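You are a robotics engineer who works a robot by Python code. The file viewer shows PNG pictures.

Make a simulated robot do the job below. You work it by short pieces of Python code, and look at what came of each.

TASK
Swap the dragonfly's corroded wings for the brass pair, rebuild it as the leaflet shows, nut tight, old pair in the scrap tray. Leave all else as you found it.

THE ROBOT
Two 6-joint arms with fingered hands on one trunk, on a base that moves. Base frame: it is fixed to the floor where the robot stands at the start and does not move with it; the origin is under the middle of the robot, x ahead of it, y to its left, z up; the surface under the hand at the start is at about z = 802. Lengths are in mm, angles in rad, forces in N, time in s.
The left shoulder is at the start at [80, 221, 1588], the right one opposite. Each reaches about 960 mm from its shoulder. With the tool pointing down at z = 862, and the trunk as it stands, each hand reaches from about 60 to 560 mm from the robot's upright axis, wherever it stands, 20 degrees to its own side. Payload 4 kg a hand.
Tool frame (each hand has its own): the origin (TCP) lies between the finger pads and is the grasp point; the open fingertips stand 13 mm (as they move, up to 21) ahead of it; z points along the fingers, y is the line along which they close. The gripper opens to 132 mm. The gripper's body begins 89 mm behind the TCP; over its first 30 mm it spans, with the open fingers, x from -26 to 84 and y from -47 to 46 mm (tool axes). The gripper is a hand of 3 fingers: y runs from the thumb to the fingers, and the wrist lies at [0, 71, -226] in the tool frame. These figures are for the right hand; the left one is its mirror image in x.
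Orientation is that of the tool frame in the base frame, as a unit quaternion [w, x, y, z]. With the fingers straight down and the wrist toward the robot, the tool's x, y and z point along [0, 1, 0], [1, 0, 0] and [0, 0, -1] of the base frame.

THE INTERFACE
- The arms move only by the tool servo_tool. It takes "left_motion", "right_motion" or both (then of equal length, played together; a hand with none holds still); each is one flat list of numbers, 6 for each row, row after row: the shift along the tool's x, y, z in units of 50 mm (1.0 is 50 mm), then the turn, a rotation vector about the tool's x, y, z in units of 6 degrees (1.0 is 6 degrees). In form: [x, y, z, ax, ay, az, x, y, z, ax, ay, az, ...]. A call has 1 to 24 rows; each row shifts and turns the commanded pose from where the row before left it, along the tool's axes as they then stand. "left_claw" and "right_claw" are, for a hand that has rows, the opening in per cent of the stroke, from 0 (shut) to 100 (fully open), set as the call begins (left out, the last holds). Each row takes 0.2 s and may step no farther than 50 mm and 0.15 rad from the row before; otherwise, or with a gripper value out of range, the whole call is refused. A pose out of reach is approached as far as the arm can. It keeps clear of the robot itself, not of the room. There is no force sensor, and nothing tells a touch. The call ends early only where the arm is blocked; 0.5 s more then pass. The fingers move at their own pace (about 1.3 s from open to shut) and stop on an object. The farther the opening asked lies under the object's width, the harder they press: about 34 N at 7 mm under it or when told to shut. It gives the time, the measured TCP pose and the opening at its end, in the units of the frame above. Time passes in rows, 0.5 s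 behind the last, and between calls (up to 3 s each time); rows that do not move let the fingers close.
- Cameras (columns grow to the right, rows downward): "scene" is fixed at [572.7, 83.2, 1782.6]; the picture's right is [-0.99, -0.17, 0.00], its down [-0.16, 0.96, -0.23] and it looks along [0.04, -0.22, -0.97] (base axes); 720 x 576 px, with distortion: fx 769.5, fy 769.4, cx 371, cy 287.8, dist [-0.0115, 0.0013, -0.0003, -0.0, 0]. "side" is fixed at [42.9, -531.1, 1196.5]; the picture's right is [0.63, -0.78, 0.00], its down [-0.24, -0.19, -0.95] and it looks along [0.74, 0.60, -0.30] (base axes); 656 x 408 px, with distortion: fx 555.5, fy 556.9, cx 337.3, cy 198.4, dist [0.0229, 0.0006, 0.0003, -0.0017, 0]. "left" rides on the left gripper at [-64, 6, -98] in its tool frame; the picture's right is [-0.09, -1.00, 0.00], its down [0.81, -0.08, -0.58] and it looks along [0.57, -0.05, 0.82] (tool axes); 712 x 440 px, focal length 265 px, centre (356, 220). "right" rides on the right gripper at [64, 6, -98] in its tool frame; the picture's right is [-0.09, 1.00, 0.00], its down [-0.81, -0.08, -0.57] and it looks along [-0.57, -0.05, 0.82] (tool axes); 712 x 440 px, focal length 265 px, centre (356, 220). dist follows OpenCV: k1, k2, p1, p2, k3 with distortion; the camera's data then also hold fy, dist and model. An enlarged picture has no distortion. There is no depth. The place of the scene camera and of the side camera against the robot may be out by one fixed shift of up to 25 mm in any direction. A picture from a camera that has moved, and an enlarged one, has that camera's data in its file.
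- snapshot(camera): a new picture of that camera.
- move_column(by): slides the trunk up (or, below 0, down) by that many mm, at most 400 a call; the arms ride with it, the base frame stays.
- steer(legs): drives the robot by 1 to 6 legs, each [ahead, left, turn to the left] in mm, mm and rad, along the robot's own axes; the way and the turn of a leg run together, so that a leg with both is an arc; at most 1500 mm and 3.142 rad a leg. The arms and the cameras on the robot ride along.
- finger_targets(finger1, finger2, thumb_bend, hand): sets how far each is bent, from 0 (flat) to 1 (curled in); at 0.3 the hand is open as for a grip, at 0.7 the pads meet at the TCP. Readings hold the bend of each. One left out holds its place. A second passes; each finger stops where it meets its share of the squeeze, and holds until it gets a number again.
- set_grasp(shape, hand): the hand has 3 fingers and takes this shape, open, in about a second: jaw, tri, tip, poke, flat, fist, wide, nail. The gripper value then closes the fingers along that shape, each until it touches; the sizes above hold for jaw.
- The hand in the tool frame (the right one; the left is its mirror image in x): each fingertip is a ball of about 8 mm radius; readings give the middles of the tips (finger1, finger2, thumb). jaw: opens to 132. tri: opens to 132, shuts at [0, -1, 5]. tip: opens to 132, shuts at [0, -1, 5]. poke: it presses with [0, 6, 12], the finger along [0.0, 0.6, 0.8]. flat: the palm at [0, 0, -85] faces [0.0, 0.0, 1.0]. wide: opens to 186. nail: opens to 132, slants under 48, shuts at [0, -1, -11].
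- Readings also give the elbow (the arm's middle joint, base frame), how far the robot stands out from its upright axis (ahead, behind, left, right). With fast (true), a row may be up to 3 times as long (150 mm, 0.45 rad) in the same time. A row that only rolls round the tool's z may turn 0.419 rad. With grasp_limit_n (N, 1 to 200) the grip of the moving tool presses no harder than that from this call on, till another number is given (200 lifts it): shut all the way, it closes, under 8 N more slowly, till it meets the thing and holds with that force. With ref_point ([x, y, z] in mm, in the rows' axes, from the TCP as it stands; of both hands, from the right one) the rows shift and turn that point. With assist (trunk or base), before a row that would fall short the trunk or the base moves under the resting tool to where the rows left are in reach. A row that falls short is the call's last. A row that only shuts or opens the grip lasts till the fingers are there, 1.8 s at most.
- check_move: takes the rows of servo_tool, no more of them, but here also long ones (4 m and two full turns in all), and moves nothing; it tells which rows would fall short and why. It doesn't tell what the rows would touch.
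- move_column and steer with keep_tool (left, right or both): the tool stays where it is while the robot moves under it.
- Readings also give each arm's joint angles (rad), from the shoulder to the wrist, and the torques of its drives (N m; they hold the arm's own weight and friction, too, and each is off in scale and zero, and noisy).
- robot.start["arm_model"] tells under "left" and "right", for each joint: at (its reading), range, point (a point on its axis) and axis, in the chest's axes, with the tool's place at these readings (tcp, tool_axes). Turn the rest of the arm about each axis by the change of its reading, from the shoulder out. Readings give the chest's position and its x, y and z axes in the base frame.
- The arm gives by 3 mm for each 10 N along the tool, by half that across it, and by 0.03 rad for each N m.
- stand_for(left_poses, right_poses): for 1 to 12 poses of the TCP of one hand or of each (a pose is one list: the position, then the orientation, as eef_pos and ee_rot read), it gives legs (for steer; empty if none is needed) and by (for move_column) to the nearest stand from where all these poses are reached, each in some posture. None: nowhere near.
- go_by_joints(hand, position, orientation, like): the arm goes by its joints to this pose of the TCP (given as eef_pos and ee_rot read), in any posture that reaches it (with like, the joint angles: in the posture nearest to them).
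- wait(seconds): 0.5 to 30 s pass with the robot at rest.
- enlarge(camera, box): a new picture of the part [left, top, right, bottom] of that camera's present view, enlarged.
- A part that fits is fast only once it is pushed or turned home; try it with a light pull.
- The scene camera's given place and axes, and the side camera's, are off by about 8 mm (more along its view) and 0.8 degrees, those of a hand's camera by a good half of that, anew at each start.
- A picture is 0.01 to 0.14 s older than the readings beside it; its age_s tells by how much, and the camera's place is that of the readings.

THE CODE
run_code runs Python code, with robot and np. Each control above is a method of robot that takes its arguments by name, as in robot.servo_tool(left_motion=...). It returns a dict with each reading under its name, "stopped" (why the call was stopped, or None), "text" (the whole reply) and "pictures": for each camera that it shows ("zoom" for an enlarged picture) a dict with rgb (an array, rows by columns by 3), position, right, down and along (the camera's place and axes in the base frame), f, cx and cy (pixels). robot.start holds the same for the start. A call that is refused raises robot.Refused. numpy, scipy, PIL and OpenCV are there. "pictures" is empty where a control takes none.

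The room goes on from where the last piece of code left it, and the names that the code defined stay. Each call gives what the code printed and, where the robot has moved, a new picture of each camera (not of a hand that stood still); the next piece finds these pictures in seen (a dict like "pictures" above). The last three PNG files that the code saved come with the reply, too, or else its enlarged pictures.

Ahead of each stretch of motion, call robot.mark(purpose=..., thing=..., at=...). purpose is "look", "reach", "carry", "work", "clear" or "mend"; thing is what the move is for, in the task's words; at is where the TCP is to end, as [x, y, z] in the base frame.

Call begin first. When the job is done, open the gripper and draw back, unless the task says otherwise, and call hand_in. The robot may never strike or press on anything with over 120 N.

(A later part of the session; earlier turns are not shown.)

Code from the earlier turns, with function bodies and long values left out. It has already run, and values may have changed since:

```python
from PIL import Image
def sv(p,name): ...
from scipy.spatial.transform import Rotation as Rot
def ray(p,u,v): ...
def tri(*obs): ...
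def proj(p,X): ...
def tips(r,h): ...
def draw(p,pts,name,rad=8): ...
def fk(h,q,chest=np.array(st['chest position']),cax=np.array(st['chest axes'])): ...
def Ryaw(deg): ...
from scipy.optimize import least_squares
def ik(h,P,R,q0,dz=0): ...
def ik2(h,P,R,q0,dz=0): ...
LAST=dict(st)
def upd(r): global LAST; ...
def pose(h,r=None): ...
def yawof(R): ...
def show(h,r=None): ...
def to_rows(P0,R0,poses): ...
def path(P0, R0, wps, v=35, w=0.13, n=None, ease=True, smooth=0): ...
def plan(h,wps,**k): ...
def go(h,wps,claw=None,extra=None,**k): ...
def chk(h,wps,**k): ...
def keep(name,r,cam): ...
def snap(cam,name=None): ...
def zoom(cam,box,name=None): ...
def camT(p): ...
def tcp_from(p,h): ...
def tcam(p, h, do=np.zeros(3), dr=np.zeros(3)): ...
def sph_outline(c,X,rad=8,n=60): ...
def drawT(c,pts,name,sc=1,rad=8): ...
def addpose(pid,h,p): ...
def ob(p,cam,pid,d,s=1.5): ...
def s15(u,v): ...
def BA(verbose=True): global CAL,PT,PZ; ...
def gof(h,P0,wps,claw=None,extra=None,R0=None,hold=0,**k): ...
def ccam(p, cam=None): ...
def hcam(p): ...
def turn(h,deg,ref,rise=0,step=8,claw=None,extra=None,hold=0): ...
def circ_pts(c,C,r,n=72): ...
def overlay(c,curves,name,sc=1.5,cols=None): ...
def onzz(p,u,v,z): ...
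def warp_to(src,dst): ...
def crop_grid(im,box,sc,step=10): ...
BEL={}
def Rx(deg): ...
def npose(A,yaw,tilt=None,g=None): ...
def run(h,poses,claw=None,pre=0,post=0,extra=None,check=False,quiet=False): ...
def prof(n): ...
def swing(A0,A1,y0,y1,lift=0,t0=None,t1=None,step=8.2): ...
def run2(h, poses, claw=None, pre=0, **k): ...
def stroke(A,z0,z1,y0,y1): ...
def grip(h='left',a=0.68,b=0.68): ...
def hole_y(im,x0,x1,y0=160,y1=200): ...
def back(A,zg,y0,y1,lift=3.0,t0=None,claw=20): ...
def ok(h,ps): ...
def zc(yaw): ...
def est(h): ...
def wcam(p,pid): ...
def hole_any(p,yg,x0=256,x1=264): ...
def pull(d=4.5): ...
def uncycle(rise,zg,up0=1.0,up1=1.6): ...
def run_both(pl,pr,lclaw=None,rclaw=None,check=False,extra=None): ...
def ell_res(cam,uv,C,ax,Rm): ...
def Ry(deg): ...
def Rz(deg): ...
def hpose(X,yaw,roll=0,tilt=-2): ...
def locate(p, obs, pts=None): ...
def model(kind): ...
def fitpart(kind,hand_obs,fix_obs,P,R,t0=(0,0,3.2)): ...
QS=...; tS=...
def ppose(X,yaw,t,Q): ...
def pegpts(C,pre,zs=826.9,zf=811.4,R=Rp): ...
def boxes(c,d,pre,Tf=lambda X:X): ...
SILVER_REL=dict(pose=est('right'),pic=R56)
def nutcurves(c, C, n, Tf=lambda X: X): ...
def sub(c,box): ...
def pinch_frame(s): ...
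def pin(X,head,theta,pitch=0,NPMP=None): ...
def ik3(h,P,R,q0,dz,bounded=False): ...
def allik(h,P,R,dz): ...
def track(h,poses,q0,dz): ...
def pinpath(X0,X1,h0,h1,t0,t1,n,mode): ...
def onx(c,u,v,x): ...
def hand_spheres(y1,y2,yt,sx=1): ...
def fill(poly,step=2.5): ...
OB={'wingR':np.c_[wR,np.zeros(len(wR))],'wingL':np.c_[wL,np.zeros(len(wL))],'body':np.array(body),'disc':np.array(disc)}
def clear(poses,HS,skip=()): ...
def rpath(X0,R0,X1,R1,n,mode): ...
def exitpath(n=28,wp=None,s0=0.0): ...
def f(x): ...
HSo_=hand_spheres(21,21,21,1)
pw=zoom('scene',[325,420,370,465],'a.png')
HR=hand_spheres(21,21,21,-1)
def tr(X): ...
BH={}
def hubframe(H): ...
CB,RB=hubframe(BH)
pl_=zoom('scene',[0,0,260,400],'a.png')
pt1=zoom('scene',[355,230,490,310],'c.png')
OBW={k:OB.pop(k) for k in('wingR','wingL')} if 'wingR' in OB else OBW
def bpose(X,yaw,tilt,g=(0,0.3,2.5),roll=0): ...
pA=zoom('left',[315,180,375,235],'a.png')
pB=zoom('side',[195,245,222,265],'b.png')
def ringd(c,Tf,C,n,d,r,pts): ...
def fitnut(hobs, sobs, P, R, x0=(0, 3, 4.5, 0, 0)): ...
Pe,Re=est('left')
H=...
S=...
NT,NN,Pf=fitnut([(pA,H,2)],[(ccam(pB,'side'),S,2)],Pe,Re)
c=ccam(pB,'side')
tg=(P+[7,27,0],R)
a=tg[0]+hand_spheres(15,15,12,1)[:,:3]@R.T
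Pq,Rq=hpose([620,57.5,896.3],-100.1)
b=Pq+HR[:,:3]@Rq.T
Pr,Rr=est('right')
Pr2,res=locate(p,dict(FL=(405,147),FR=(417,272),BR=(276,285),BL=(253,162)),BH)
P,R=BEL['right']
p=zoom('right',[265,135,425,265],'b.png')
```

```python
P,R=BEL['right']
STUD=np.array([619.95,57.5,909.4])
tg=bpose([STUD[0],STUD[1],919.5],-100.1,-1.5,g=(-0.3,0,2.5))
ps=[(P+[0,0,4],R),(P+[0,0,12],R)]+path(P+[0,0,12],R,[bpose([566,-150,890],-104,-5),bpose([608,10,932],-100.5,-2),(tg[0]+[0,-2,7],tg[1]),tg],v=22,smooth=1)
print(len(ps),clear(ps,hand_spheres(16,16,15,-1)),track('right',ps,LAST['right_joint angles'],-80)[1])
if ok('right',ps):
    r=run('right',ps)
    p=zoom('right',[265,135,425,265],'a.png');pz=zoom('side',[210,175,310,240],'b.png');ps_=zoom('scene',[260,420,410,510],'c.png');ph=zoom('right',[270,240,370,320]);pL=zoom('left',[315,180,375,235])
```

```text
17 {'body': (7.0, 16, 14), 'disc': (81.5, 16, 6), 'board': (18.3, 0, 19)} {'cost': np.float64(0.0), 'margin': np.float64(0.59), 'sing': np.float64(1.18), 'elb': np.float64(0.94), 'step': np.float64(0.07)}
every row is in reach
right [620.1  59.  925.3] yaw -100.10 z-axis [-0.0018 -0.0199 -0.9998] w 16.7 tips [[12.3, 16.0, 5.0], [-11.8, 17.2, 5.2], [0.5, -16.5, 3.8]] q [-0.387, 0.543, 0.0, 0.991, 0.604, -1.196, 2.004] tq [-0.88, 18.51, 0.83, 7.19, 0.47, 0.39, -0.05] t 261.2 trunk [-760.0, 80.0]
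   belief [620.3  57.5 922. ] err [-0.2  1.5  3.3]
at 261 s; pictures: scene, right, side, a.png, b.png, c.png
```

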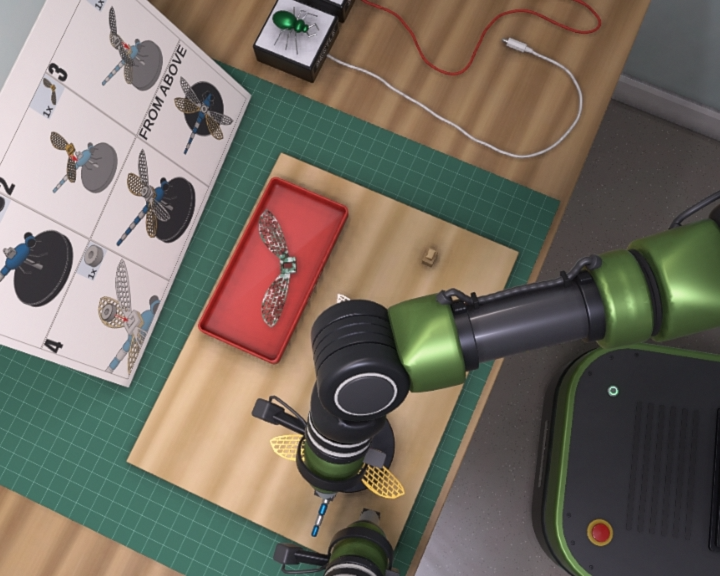

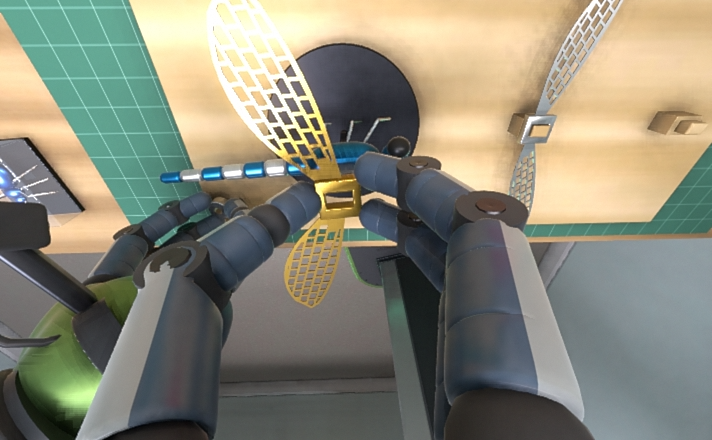

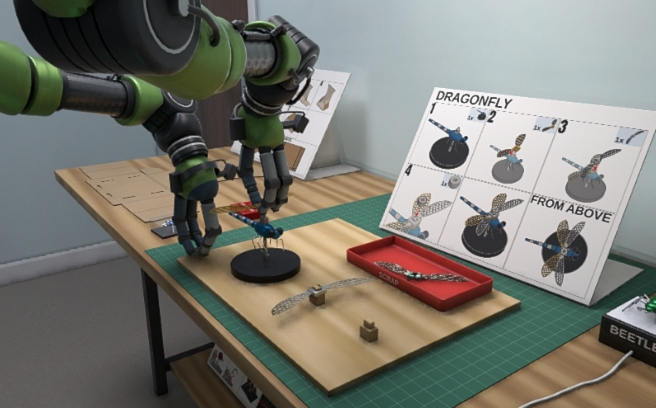

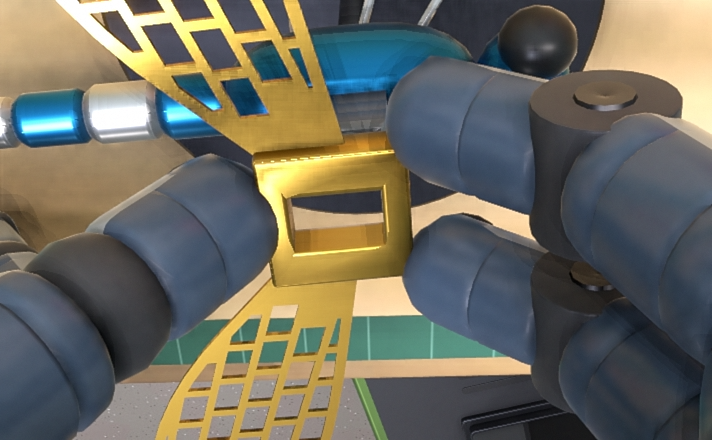

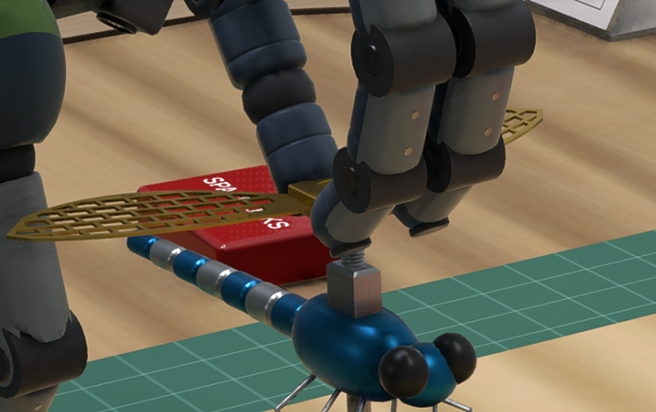

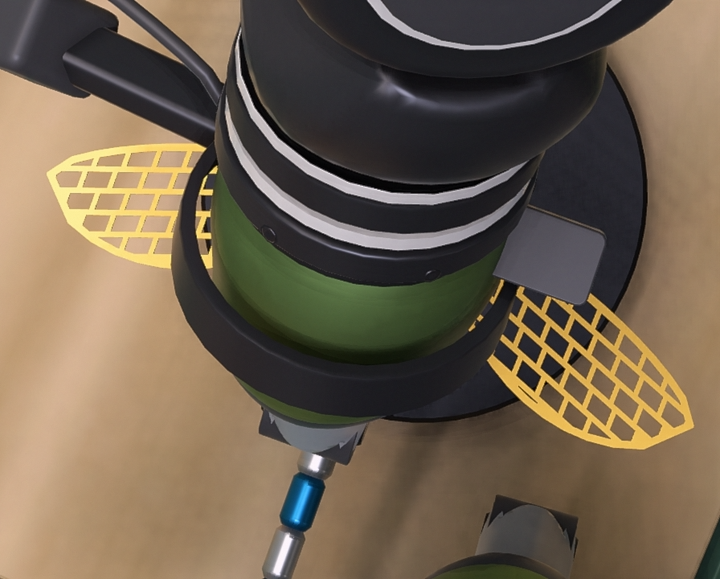

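```python
sv(ph,'a.png');sv(pL,'b.png')
c=ccam(pt1,'scene')
for uv in ((58,175),(666,435)):
    o,d=ray(c,*uv);n=RB[:,2];X=o+d*((CB+n*2.3-o)@n)/(d@n);print(RB.T@(X-CB))
pz2=zoom('side',[245,200,285,230],'c.png')
```

```text
[ 78.23420348 -25.59366924   2.3       ]
[-77.89610268 -25.42661427   2.3       ]
at 261 s; pictures: a.png, b.png, c.png
```

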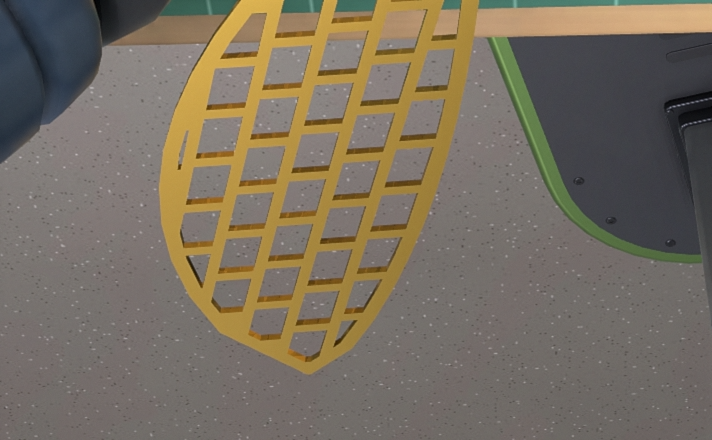

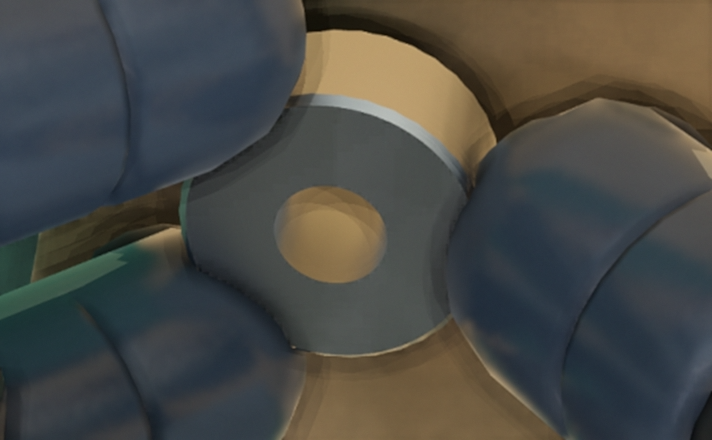

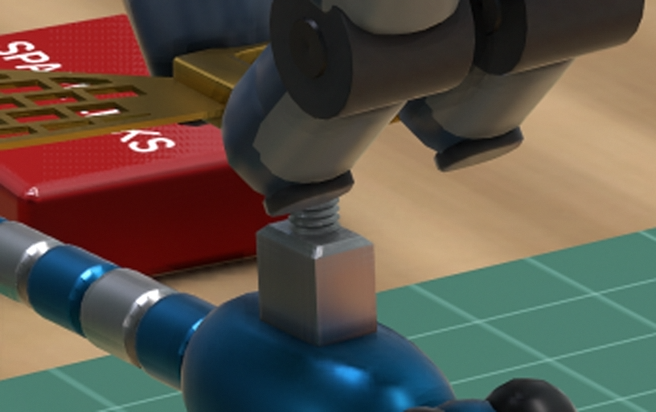

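```python
def model(kind):
    m=dict(BL=(9.75,-9.75,0),FL=(9.75,9.75,0),FR=(-9.75,9.75,0),BR=(-9.75,-9.75,0))
    if kind=='s': m.update(tL=(85.3,22.0,2.45),tR=(-85.3,22.0,2.45))
    else: m.update(tL=(78.05,-25.5,2.4),tR=(-78.05,-25.5,2.4))
    return {k:np.array(v,float) for k,v in m.items()}
Pe,Re=est('right')
tB,QB,Pf=fitpart('b',[(p,dict(BL=(253,165),BR=(275,286),FR=(412,274)),1.5),(ph,dict(tR=(310,373)),2)],[(ccam(ps_,'scene'),dict(tL=(48,175),tR=(693,427)),1.5),(ccam(pz,'side'),dict(tR=(7,235),tL=(542,111)),1.5),(ccam(pz2,'side'),dict(BR=(174,57)),2)],Pe,Re,t0=(0,0,2.5))
print(Pe,Pf)
def partw(P,R,t,Q):
    W=R@Q;C=P+R@t;print('hub top',C.round(2),'yaw %.2f pitch(front up) %.2f roll(+x up) %.2f'%(yawof(W),np.degrees(np.arcsin(W[2,1])),np.degrees(np.arcsin(W[2,0]))));return C,W
partw(Pf,Re,tB,QB)
# body heading from eyes and tail end
cs=ccam(pw,'scene') 
pw2=zoom('scene',[290,480,370,550]);T=tri((ccam(pw2,'scene'),224,468),(ccam(pz,'side'),132,239))[0];print(T,np.degrees(np.arctan2(*(STUD-T)[1::-1])))
# post corners in the side picture
cd=ccam(pz2,'side');Rb=Ryaw(-100.1)
for nm,(a,b) in dict(BR=(-4,-6),FR=(-4,6),FL=(4,6)).items(): print(nm,proj(cd,STUD+Rb@[a,b,9.5]).round(1),proj(cd,STUD+Rb@[a,b,18.8]).round(1))
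c=hcam(p)
for nm,(a,b) in dict(BL=(4,-6),FL=(4,6)).items(): print(nm,proj(c,Re.T@(STUD+Rb@[a,b,18.8]-Pf)).round(1))
print('eye',proj(c,Re.T@(STUD+Rb@[7.5,31.4,25.4]-Pf)))
```

```text
part in tool [-1.2  -0.37  3.65] [ 3.22 -0.04  1.36] sd [0.3  0.13 0.47] [0.75 0.19 0.12] dP [-0.08 -0.11 -0.52] res [ 0.2 -0.7 -0.2  0.7 -0.1  0.4  0.1 -0.6 -0.4 -0.1  0.2 -0.1 -0.4 -1.
 -0.3 -0.2  0.2  0.4]
[620.58539496  58.88697018 925.19370512] [620.50111236  58.77782719 924.67350472]
hub top [619.38  59.28 921.01] yaw -101.45 pitch(front up) -2.08 roll(+x up) 0.05
[638.9 163.2 880.1] -100.16406501831239
BR [257.2 236.2] [260.5 312.7]
FR [316.5 262.8] [319.7 339.9]
FL [375.1 247.2] [378.1 324. ]
BL [310.2 100.4]
FL [384.8  93.3]
eye [537.32189933  42.10360937]
at 261 s; pictures: 498_zoom.png
```

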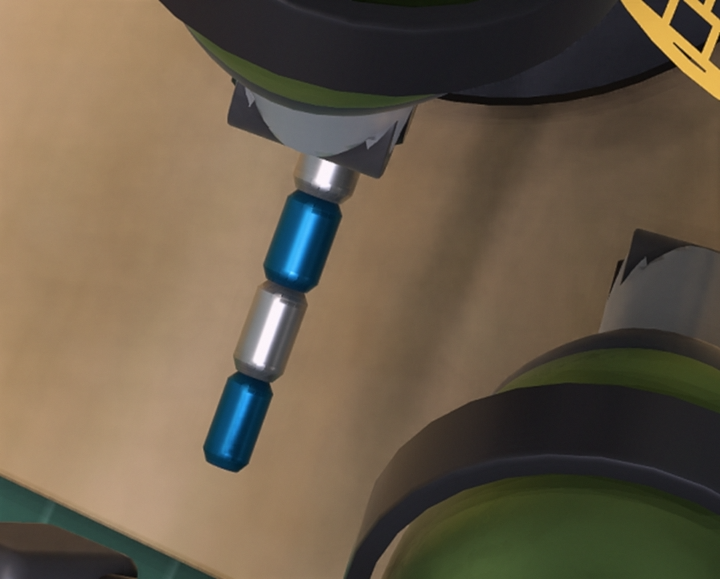

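```python
BEL['right']=(Pf,Re)
def bp(z,dx=0,dy=0): return ppose([STUD[0]+dx,STUD[1]+dy,z],-100.15,tB,QB)
ps=[bp(919.5),bp(917),bp(914),bp(911),bp(909)]
print(bp(909)[0],clear([bp(897.3)],hand_spheres(16,16,15,-1)))
r=run('right',ps)
p=zoom('right',[295,150,385,225],'a.png');pz2=zoom('side',[245,200,285,230],'b.png');ps_=zoom('scene',[260,420,410,510],'c.png')
```

```text
[621.1118835   57.15152955 912.66660713] {'body': (-3.6, 0, 14), 'disc': (60.5, 0, 19), 'board': (74.1, 0, 20)}
right [621.8  56.9 911.6] yaw -98.72 z-axis [-0.0085 -0.0595 -0.9982] w 16.7 tips [[12.3, 16.0, 5.0], [-11.8, 17.2, 5.2], [0.5, -16.5, 3.8]] q [-0.394, 0.574, 0.0, 0.908, 0.583, -1.178, 1.97] tq [-0.44, 19.37, 0.61, 7.4, 0.41, 0.46, -0.06] t 262.6 trunk [-760.0, 80.0]
   belief [621.1  57.2 912.7] err [ 0.7 -0.3 -1.1]
at 263 s; pictures: scene, right, side, a.png, b.png, c.png
```

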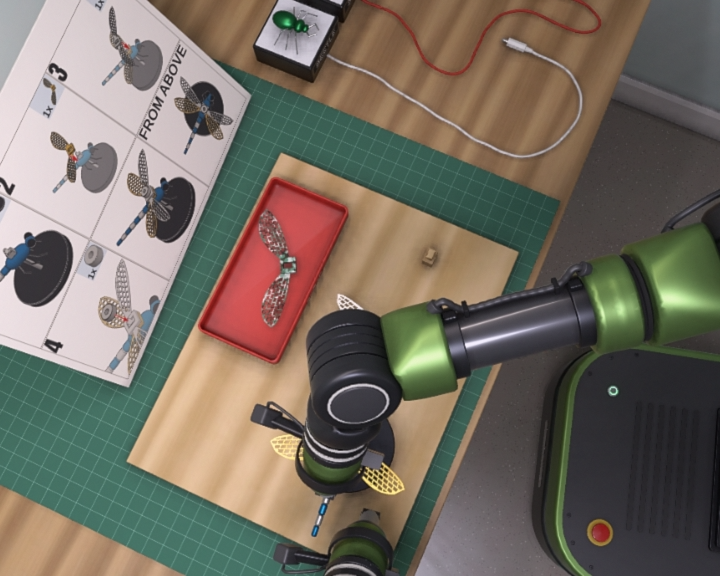

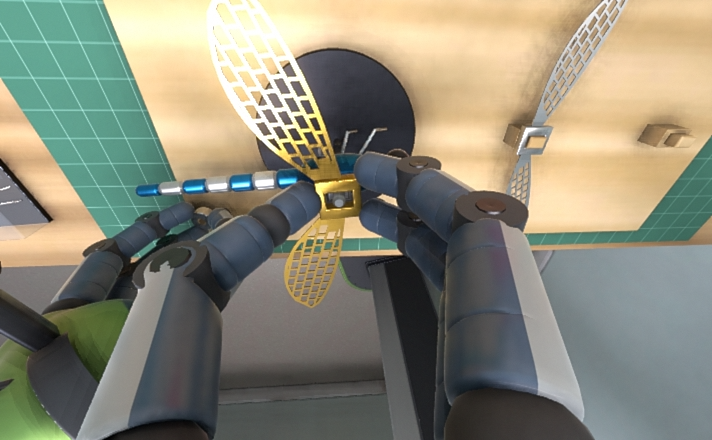

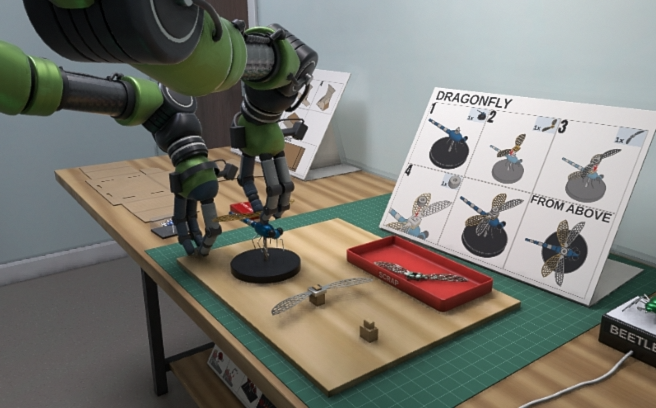

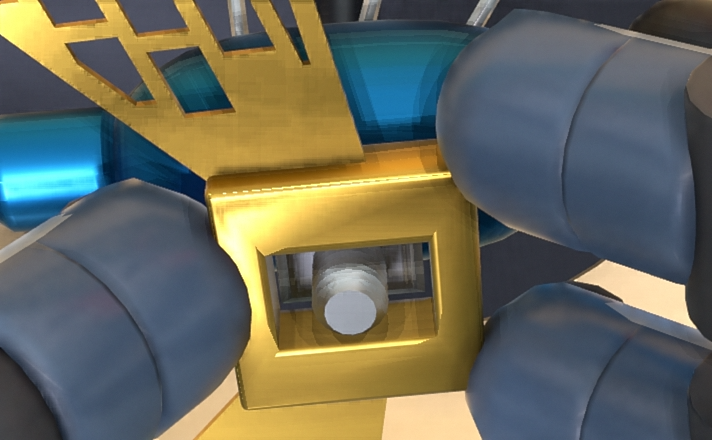

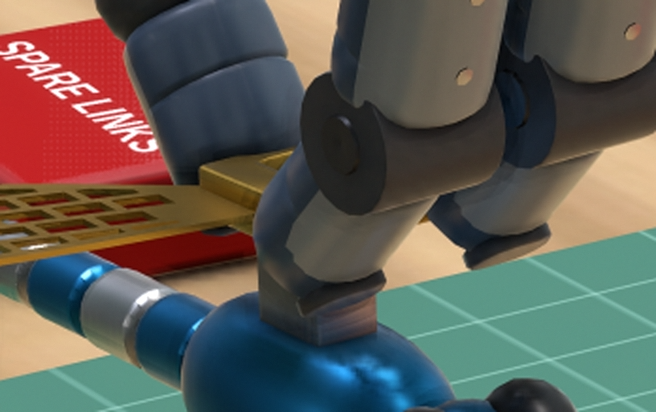

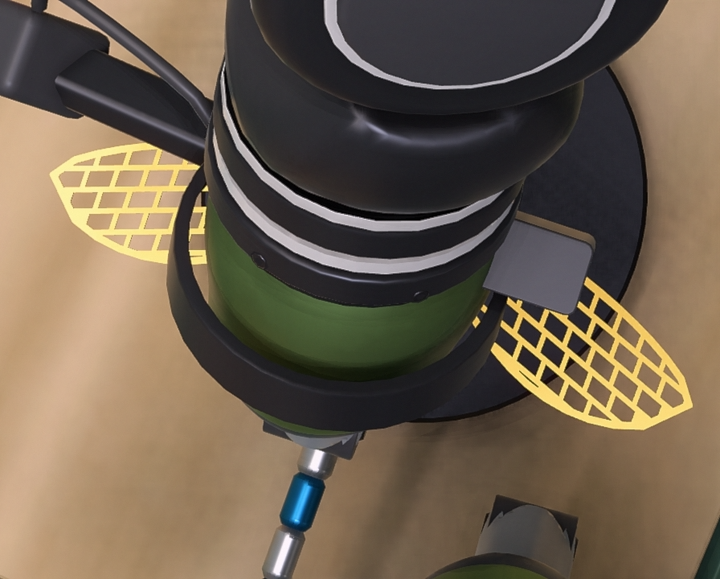

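```python
def fit2(kind,hand_obs,fix_obs,world_obs,P,R,t0):
    m=model(kind)
    def f(x):
        Q=Rot.from_rotvec(x[3:6]).as_matrix();r=[]
        for p,d,s in hand_obs:
            c=hcam(p)
            for k,uv in d.items(): r+=list((proj(c,x[:3]+Q@m[k])-uv)/s)
        for c,d,s in fix_obs:
            for k,uv in d.items(): r+=list((proj(c,P+x[6:9]+R@(x[:3]+Q@m[k]))-uv)/s)
        for p,X,uv,s in world_obs: r+=list((proj(hcam(p),R.T@(X-P-x[6:9]))-uv)/s)
        return np.r_[r,x[6:9]/.7,(x[:3]-t0)/1.0]
    s=least_squares(f,np.r_[t0,0,0,0,0,0,0],loss='soft_l1',f_scale=2)
    print('part in tool',s.x[:3].round(2),np.degrees(s.x[3:6]).round(2),'dP',s.x[6:].round(2),'res',s.fun[:-6].round(1))
    return s.x[:3],Rot.from_rotvec(s.x[3:6]).as_matrix(),P+s.x[6:9]
Pe,Re=est('right')
t2,Q2,Pf=fit2('b',[(p,dict(BL=(208,197),BR=(244,407)),2.5),(ph,dict(tR=(310,373)),2)],[(ccam(ps_,'scene'),dict(tL=(52,175),tR=(692,406)),1.5),(ccam(pz2,'side'),dict(BR=(199,166)),2)],[(p,STUD,(350,311),2.5)],Pe,Re,tB)
C,W=partw(Pf,Re,t2,Q2);print('offset in body axes',(Rb.T@(C-STUD)).round(2))
c=hcam(p);cv_=[]
for hx,hy,d in ((4.3,6.3,0.5),(4.3,6.3,5.7),(9.75,9.75,0)): cv_.append([proj(c,t2+Q2@np.array([a*hx,b*hy,d])) for a,b in((1,1),(1,-1),(-1,-1),(-1,1),(1,1))])
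cv_.append([proj(c,Re.T@(STUD+Rb@[a*4,b*6,9.3]-Pf)) for a,b in((1,1),(1,-1),(-1,-1),(-1,1),(1,1))])
overlay(c,cv_,'a.png',cols=[(255,0,0),(255,0,255),(0,255,0),(0,255,255)])
```

```text
part in tool [-1.09 -0.35  3.47] [ 2.99 -0.15  1.35] dP [-0.23  0.1   0.61] res [-0.3 -0.5  0.2  1.   0.1 -0.  -0.4 -0.2  0.4  0.4  0.4  0.4  0.1 -0.1]
hub top [620.67  57.2  908.56] yaw -100.07 pitch(front up) 0.45 roll(+x up) -0.07
offset in body axes [0.76 0.17 0.84]
at 263 s; pictures: a.png
```

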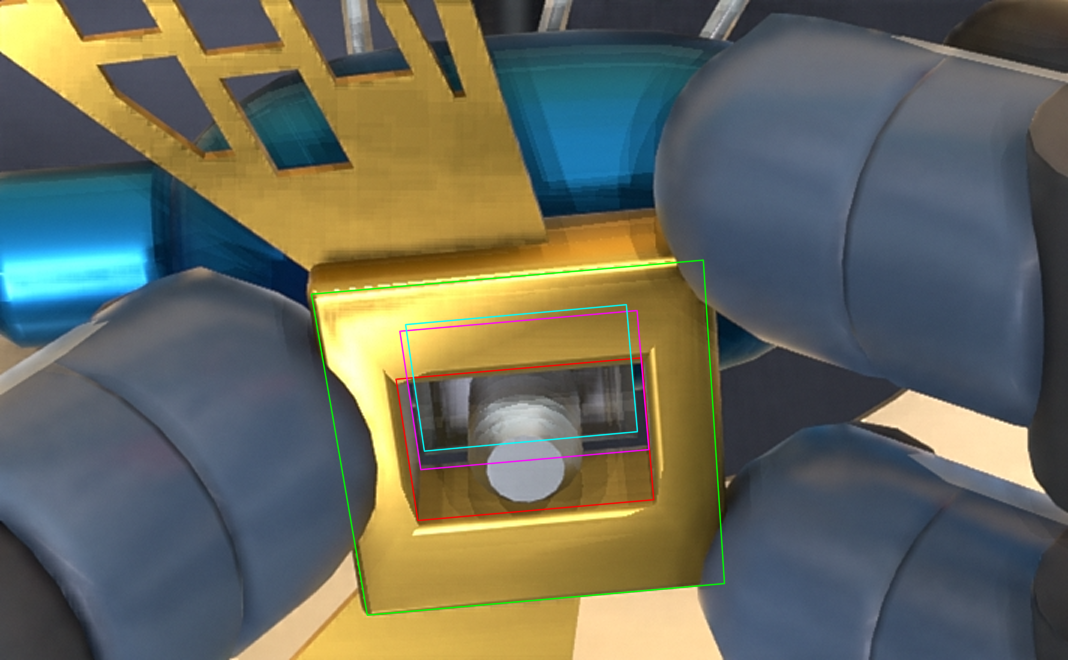

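```python
tB,QB=t2,Q2;BEL['right']=(Pf,Re)
Rk=Re
def bq(z,dx=0,dy=0): return np.array([STUD[0]+dx,STUD[1]+dy,z])-Rk@tB,Rk
r=run('right',[bq(908.2),bq(907.2),bq(906),bq(904.6),bq(903.2),bq(902)])
p=zoom('right',[295,150,385,225],'a.png');pz2=zoom('side',[245,200,285,230],'b.png');pz=zoom('side',[210,190,320,285],'c.png')
```

```text
right [621.   57.3 905.5] yaw -98.72 z-axis [-0.0085 -0.0595 -0.9982] w 16.7 tips [[12.3, 16.0, 5.0], [-11.8, 17.2, 5.2], [0.5, -16.5, 3.8]] q [-0.398, 0.579, 0.0, 0.881, 0.586, -1.159, 1.962] tq [-1.04, 19.55, 0.39, 6.71, 0.66, 0.53, -0.03] t 264.2 trunk [-760.0, 80.0]
   belief [621.   57.2 905.5] err [-0.   0.1  0. ]
at 264 s; pictures: scene, right, side, a.png, b.png, c.png
```

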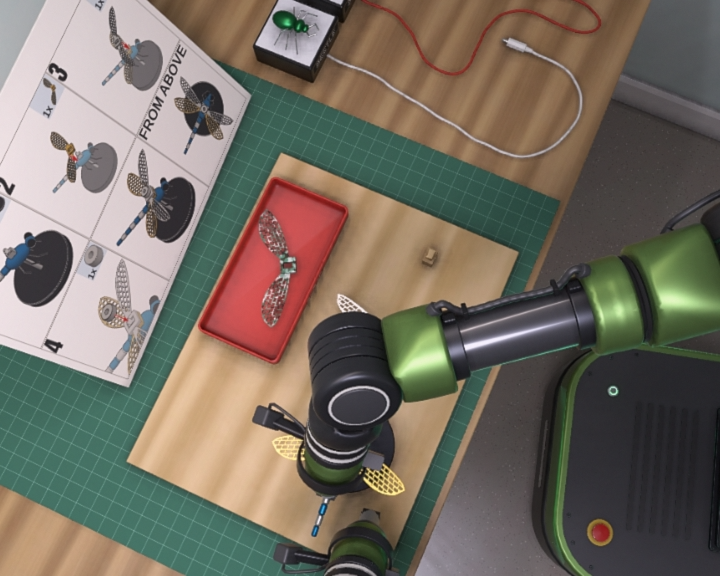

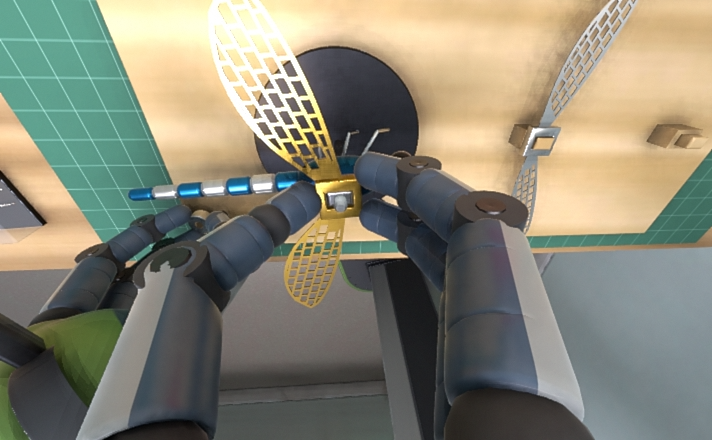

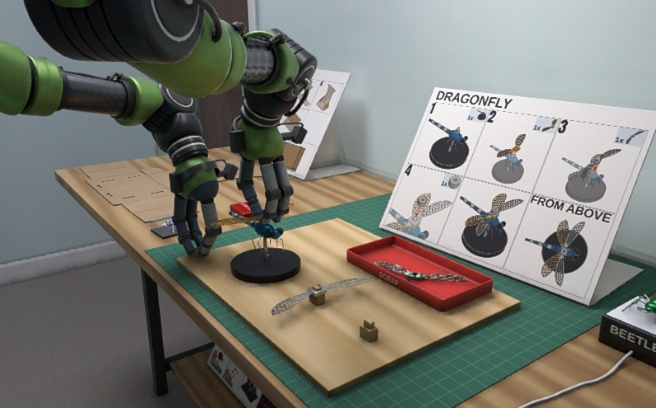

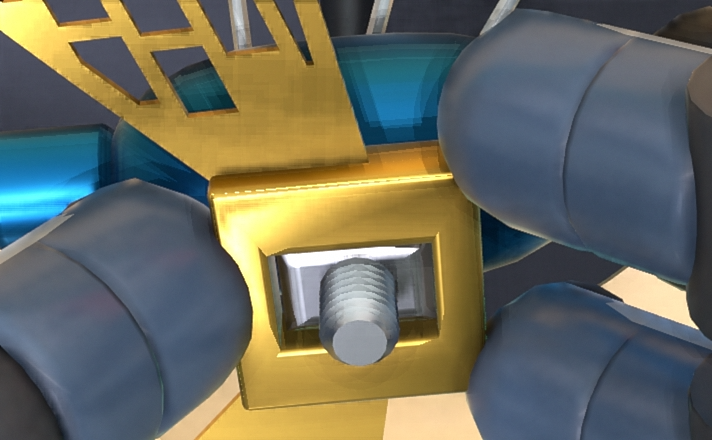

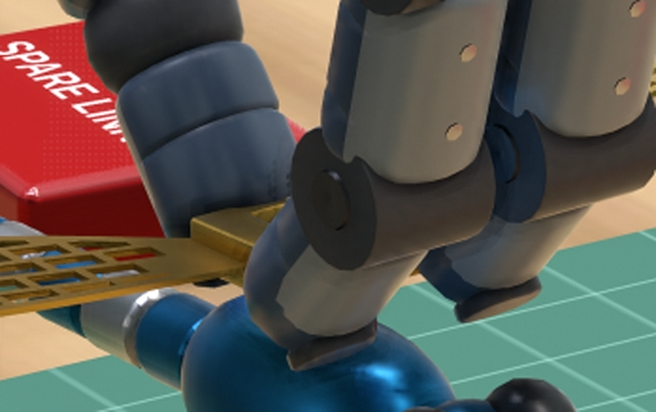

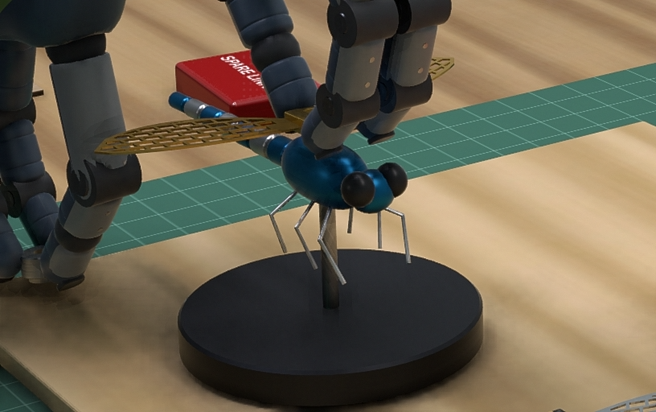

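```python
r=run('right',[bq(z,-0.1,-0.15) for z in (900.6,899.2,898,897.0)])
p=zoom('right',[295,150,385,225],'a.png');pz2=zoom('side',[245,200,285,230],'b.png');pz=zoom('side',[210,190,320,285],'c.png')
```

```text
right [620.1  57.5 904.5] yaw -98.73 z-axis [-0.0043 -0.0558 -0.9984] w 17.2 tips [[12.3, 16.0, 5.0], [-11.8, 17.2, 5.2], [-0.3, -17.0, 4.0]] q [-0.394, 0.581, 0.0, 0.867, 0.595, -1.148, 1.95] tq [-0.31, 15.45, 0.98, 5.41, -0.02, 0.28, -0.13] t 265.6 trunk [-760.0, 80.0]
   belief [620.9  57.  900.5] err [-0.8  0.5  4. ]
at 266 s; pictures: scene, side, a.png, b.png, c.png
```

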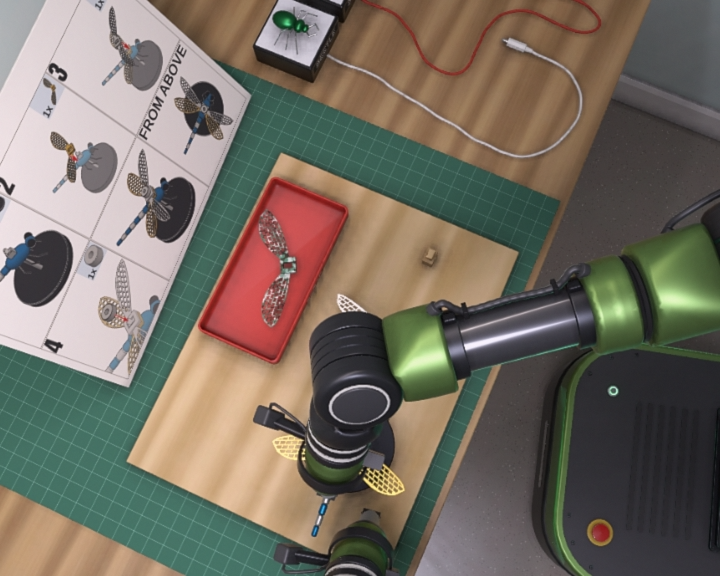

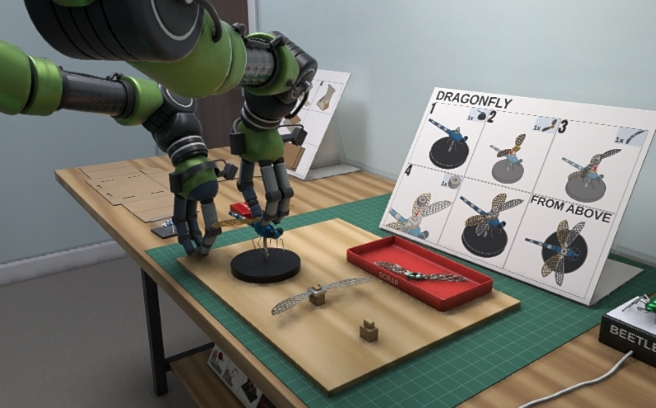

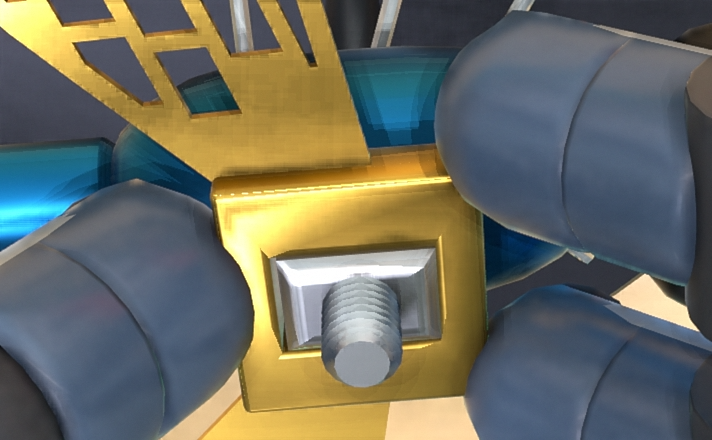

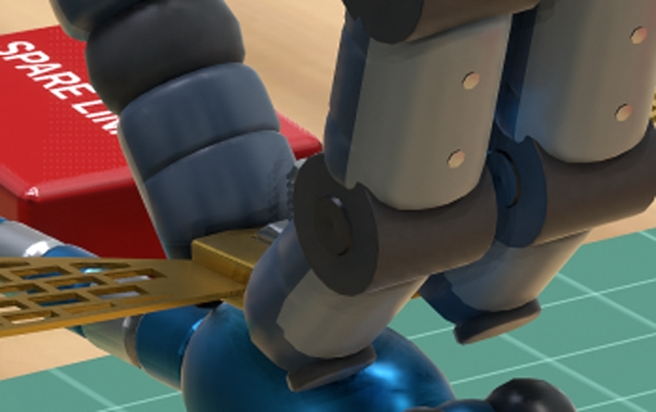

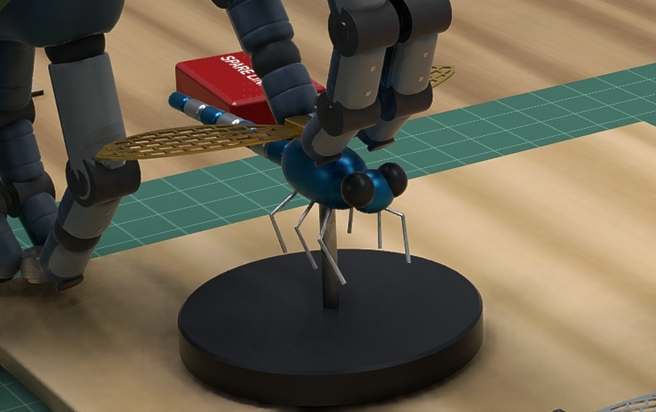

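```python
P,R=BEL['right']
robot.mark(purpose='clear',thing='brass wings',at=(P+[0,0,25]).tolist())
r=run('right',[(P+[0,0,1.2],R),(P+[0,0,2.4],R)])
r=run('right',[BEL['right']],claw=20.5)
p=zoom('right',[265,135,425,265],'a.png');pz2=zoom('side',[245,200,285,230],'b.png');pz=zoom('side',[210,190,320,285],'c.png')
```

```text
right [620.   57.1 904.9] yaw -98.72 z-axis [-0.0065 -0.0596 -0.9982] w 17.1 tips [[11.2, 14.9, 6.0], [-11.8, 17.2, 5.2], [-0.1, -17.1, 3.0]] q [-0.394, 0.578, 0.0, 0.878, 0.592, -1.154, 1.953] tq [-0.6, 16.73, 1.31, 6.78, 0.14, -0.03, 0.09] t 266.5 trunk [-760.0, 80.0]
   belief [620.9  57.  902.9] err [-0.9  0.1  2. ]
right [619.3  56.2 903.7] yaw -98.72 z-axis [-0.0084 -0.0575 -0.9983] w 25.5 tips [[11.6, 21.0, 5.4], [-12.2, 20.9, 4.6], [0.1, -22.1, 3.6]] q [-0.396, 0.578, 0.0, 0.876, 0.588, -1.154, 1.955] tq [-1.04, 19.11, 1.02, 7.01, 0.36, 0.32, 0.02] t 267.7 trunk [-760.0, 80.0]
   belief [620.9  57.  902.9] err [-1.6 -0.8  0.8]
at 268 s; pictures: scene, right, side, a.png, b.png, c.png
```

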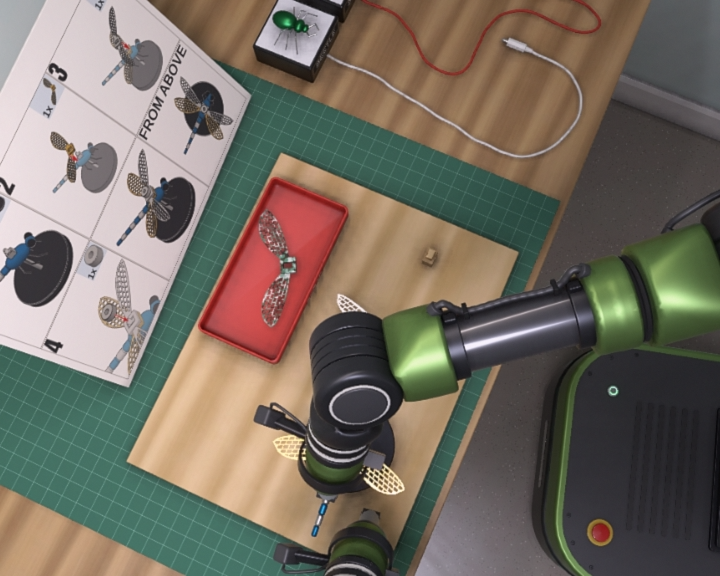

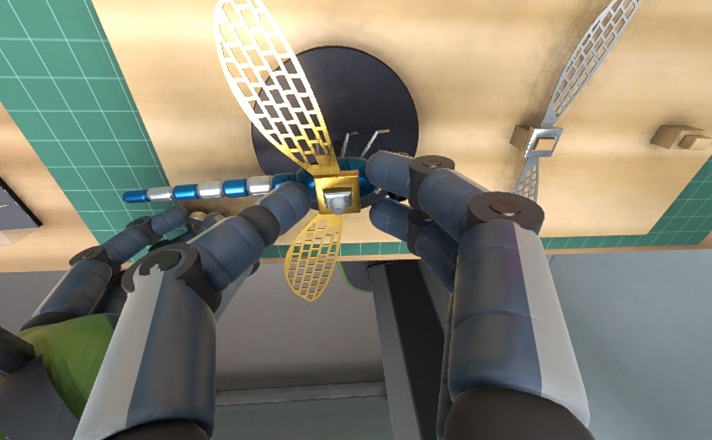

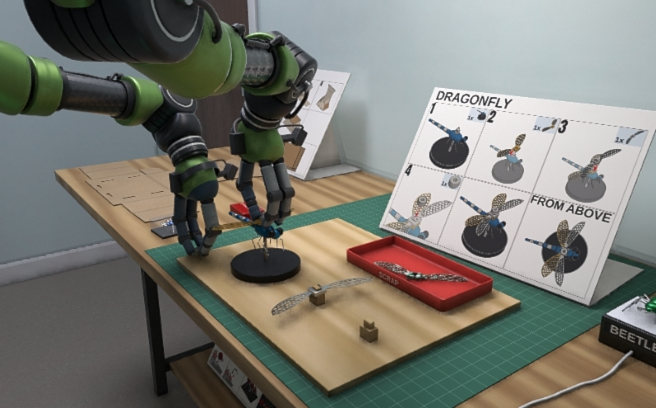

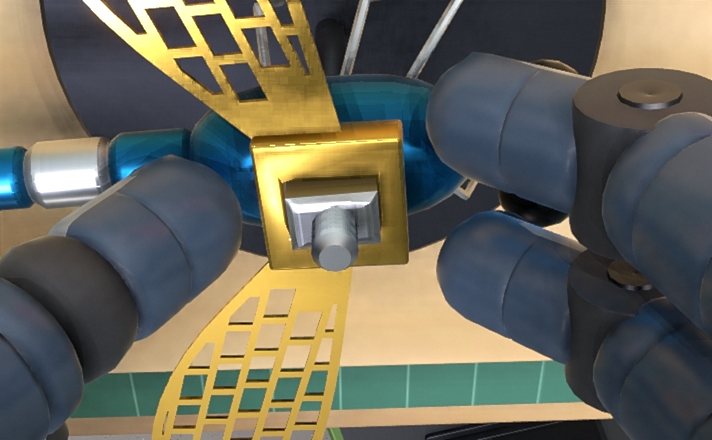

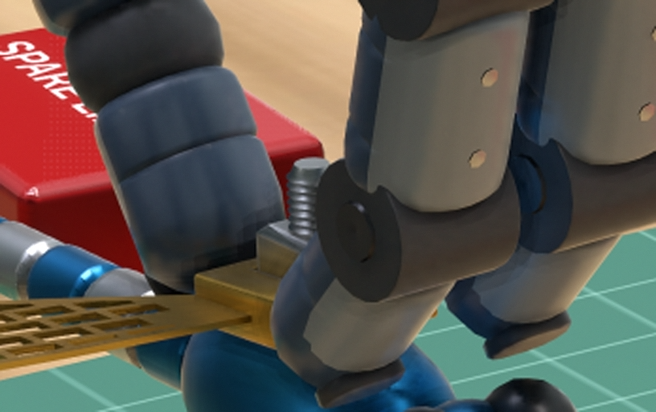

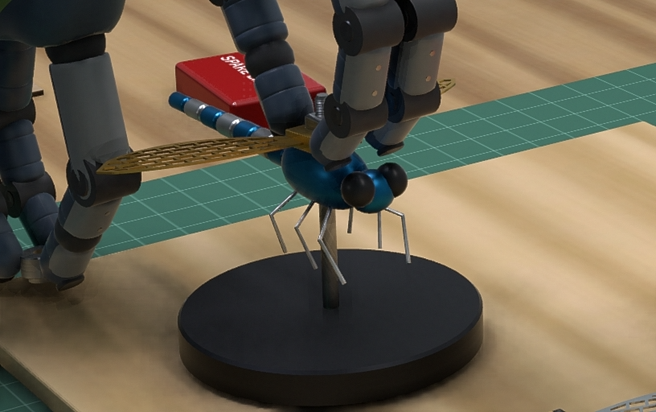

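```python
pss=zoom('side',[297,280,337,308],'a.png');pr_=zoom('right',[495,110,585,170],'b.png');sv(pl_,'c.png')
print(SILVER_REL['pose'], tS, np.degrees(Rot.from_matrix(QS).as_rotvec()))
```

```text
(array([584.56657862, -78.57311038, 835.13020782]), array([[ 0.95901425, -0.28289455, -0.01619692],
       [-0.28333495, -0.95809541, -0.0421248 ],
       [-0.00360132,  0.04498743, -0.99898106]])) [0.73669428 0.19598388 1.70651176] [ 2.14182559  0.26658158 -1.97439618]
at 268 s; pictures: a.png, b.png, c.png
```

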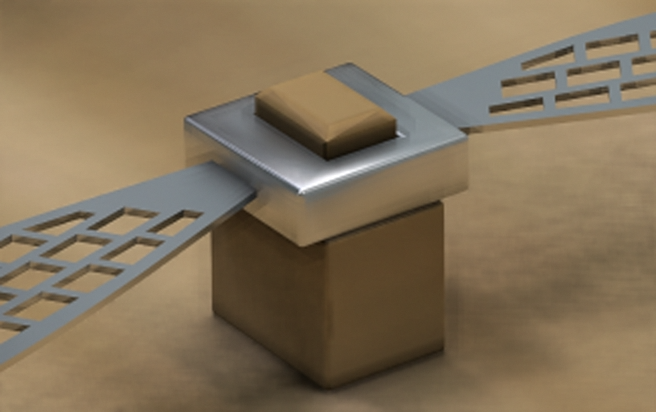

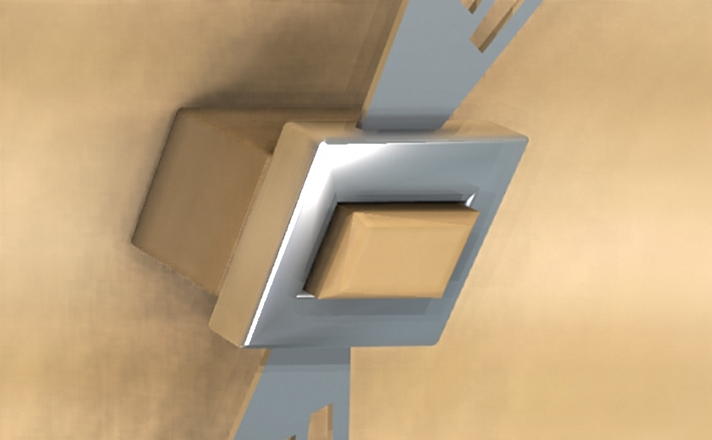

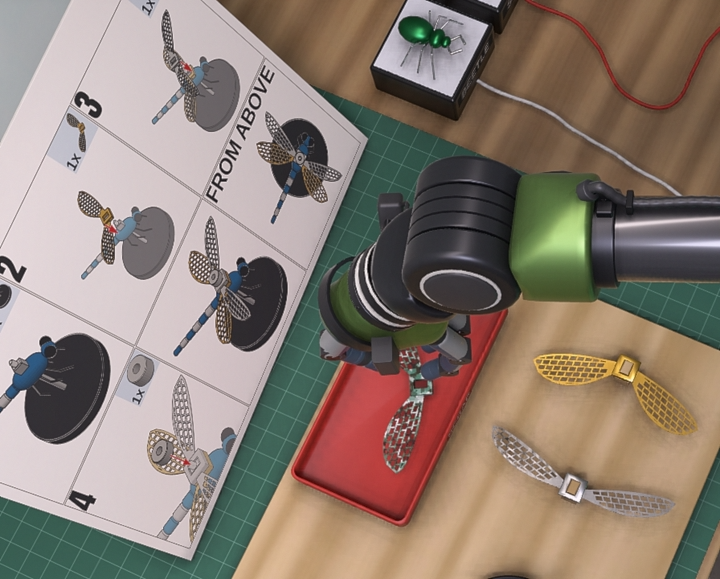

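```python
def wc(p,P,R):
    c=hcam(p);return dict(position=P+R@np.array(c['position']),right=R@c['right'],down=R@c['down'],along=R@c['along'],f=c['f'],cx=c['cx'],cy=c['cy'],rgb=c['rgb'])
Pe,Re=est('right');p['P']=Pe;Pl,res=locate(p,dict(stud=(334,255)),dict(stud=STUD));print(Pe,Pl)
cw=wc(pr_,Pl,Re);cd=ccam(pss,'side');SH={}
for k,a,b in (('FL',(527,140),(467,136)),('FR',(436,346),(302,191)),('BR',(245,346),(185,119)),('BL',(323,142),(350,64))):
    X,e=tri((cw,*a),(cd,*b));SH[k]=X;print(k,X,e)
CS,RS=hubframe(SH)
print(onzz(ccam(pl_,'scene'),572,488,835))
```

```text
[619.9625401   57.04358404 903.04504612] [619.91508041  57.05560533 903.07669096]
FL [592.8 -91.7 833.6] [0.0, 0.0]
FR [573.9 -87.  833.8] [0.1, 0.1]
BR [578.7 -68.2 833.6] [0.1, 0.1]
BL [597.6 -72.9 833.6] [0.0, 0.0]
centre [585.75 -79.95 833.65] yaw -104.1 pitch(front up) 0.3 roll(+x up) -0.3
[586.9524222  -78.66534497 835.        ]
at 268 s; pictures: none, as the robot has not moved
```

```python
CS=np.array([585.9,-79.75,833.6])
BEL['right']=(Pl,Re)
preR=bpose(CS+[0,0,15],-104.1,-2.2,g=(0,0.2,2.7))
ps=[(Pl+[0,0,3],Re),(Pl+[0,0,10],Re),(Pl+[0,0,20],Re)]+path(Pl+[0,0,20],Re,[(Pl+[-2,-6,33],Re),bpose([600,-35,925],-103,-2.4),bpose(CS+[1,3,42],-104.1,-2.2),preR],v=20,smooth=1,ease=True)
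OB.update(OBW);print(len(ps),clear(ps[2:],HR))
for k in OBW: OB.pop(k)
print(np.array([q for q,_ in ps]).round(0))
if ok('right',ps):
    robot.mark(purpose='reach',thing='silver wings',at=preR[0].tolist())
    r=run('right',ps)
    p=zoom('right',[265,135,425,265],'a.png');pz2=zoom('side',[245,200,285,230],'b.png');pw=zoom('scene',[325,420,370,465],'c.png')
```

```text
15 {'body': (10.6, 2, 19), 'disc': (55.6, 12, 15), 'wingR': (19.0, 0, 20), 'wingL': (18.1, 0, 19), 'board': (24.5, 12, 19)}
[[620.  57. 906.]
 [620.  57. 913.]
 [620.  57. 923.]
 [619.  53. 929.]
 [616.  43. 933.]
 [613.  27. 934.]
 [609.   8. 932.]
 [605. -11. 930.]
 [601. -29. 926.]
 [597. -43. 916.]
 [593. -56. 902.]
 [590. -67. 887.]
 [587. -75. 872.]
 [586. -78. 860.]
 [586. -79. 851.]]
every row is in reach
right [585.5 -80.  851.8] yaw -103.90 z-axis [-0.0148 -0.0385 -0.9991] w 26.0 tips [[11.6, 21.0, 5.4], [-12.2, 20.9, 4.6], [0.1, -22.1, 3.6]] q [-0.162, 0.344, 0.0, 1.091, 0.644, -1.218, 1.815] tq [0.19, 15.38, 0.78, 7.04, 0.39, 0.32, -0.05] t 271.2 trunk [-760.0, 80.0]
   belief [586.  -79.5 851.3] err [-0.5 -0.5  0.5]
at 271 s; pictures: scene, right, side, a.png, b.png, c.png
```

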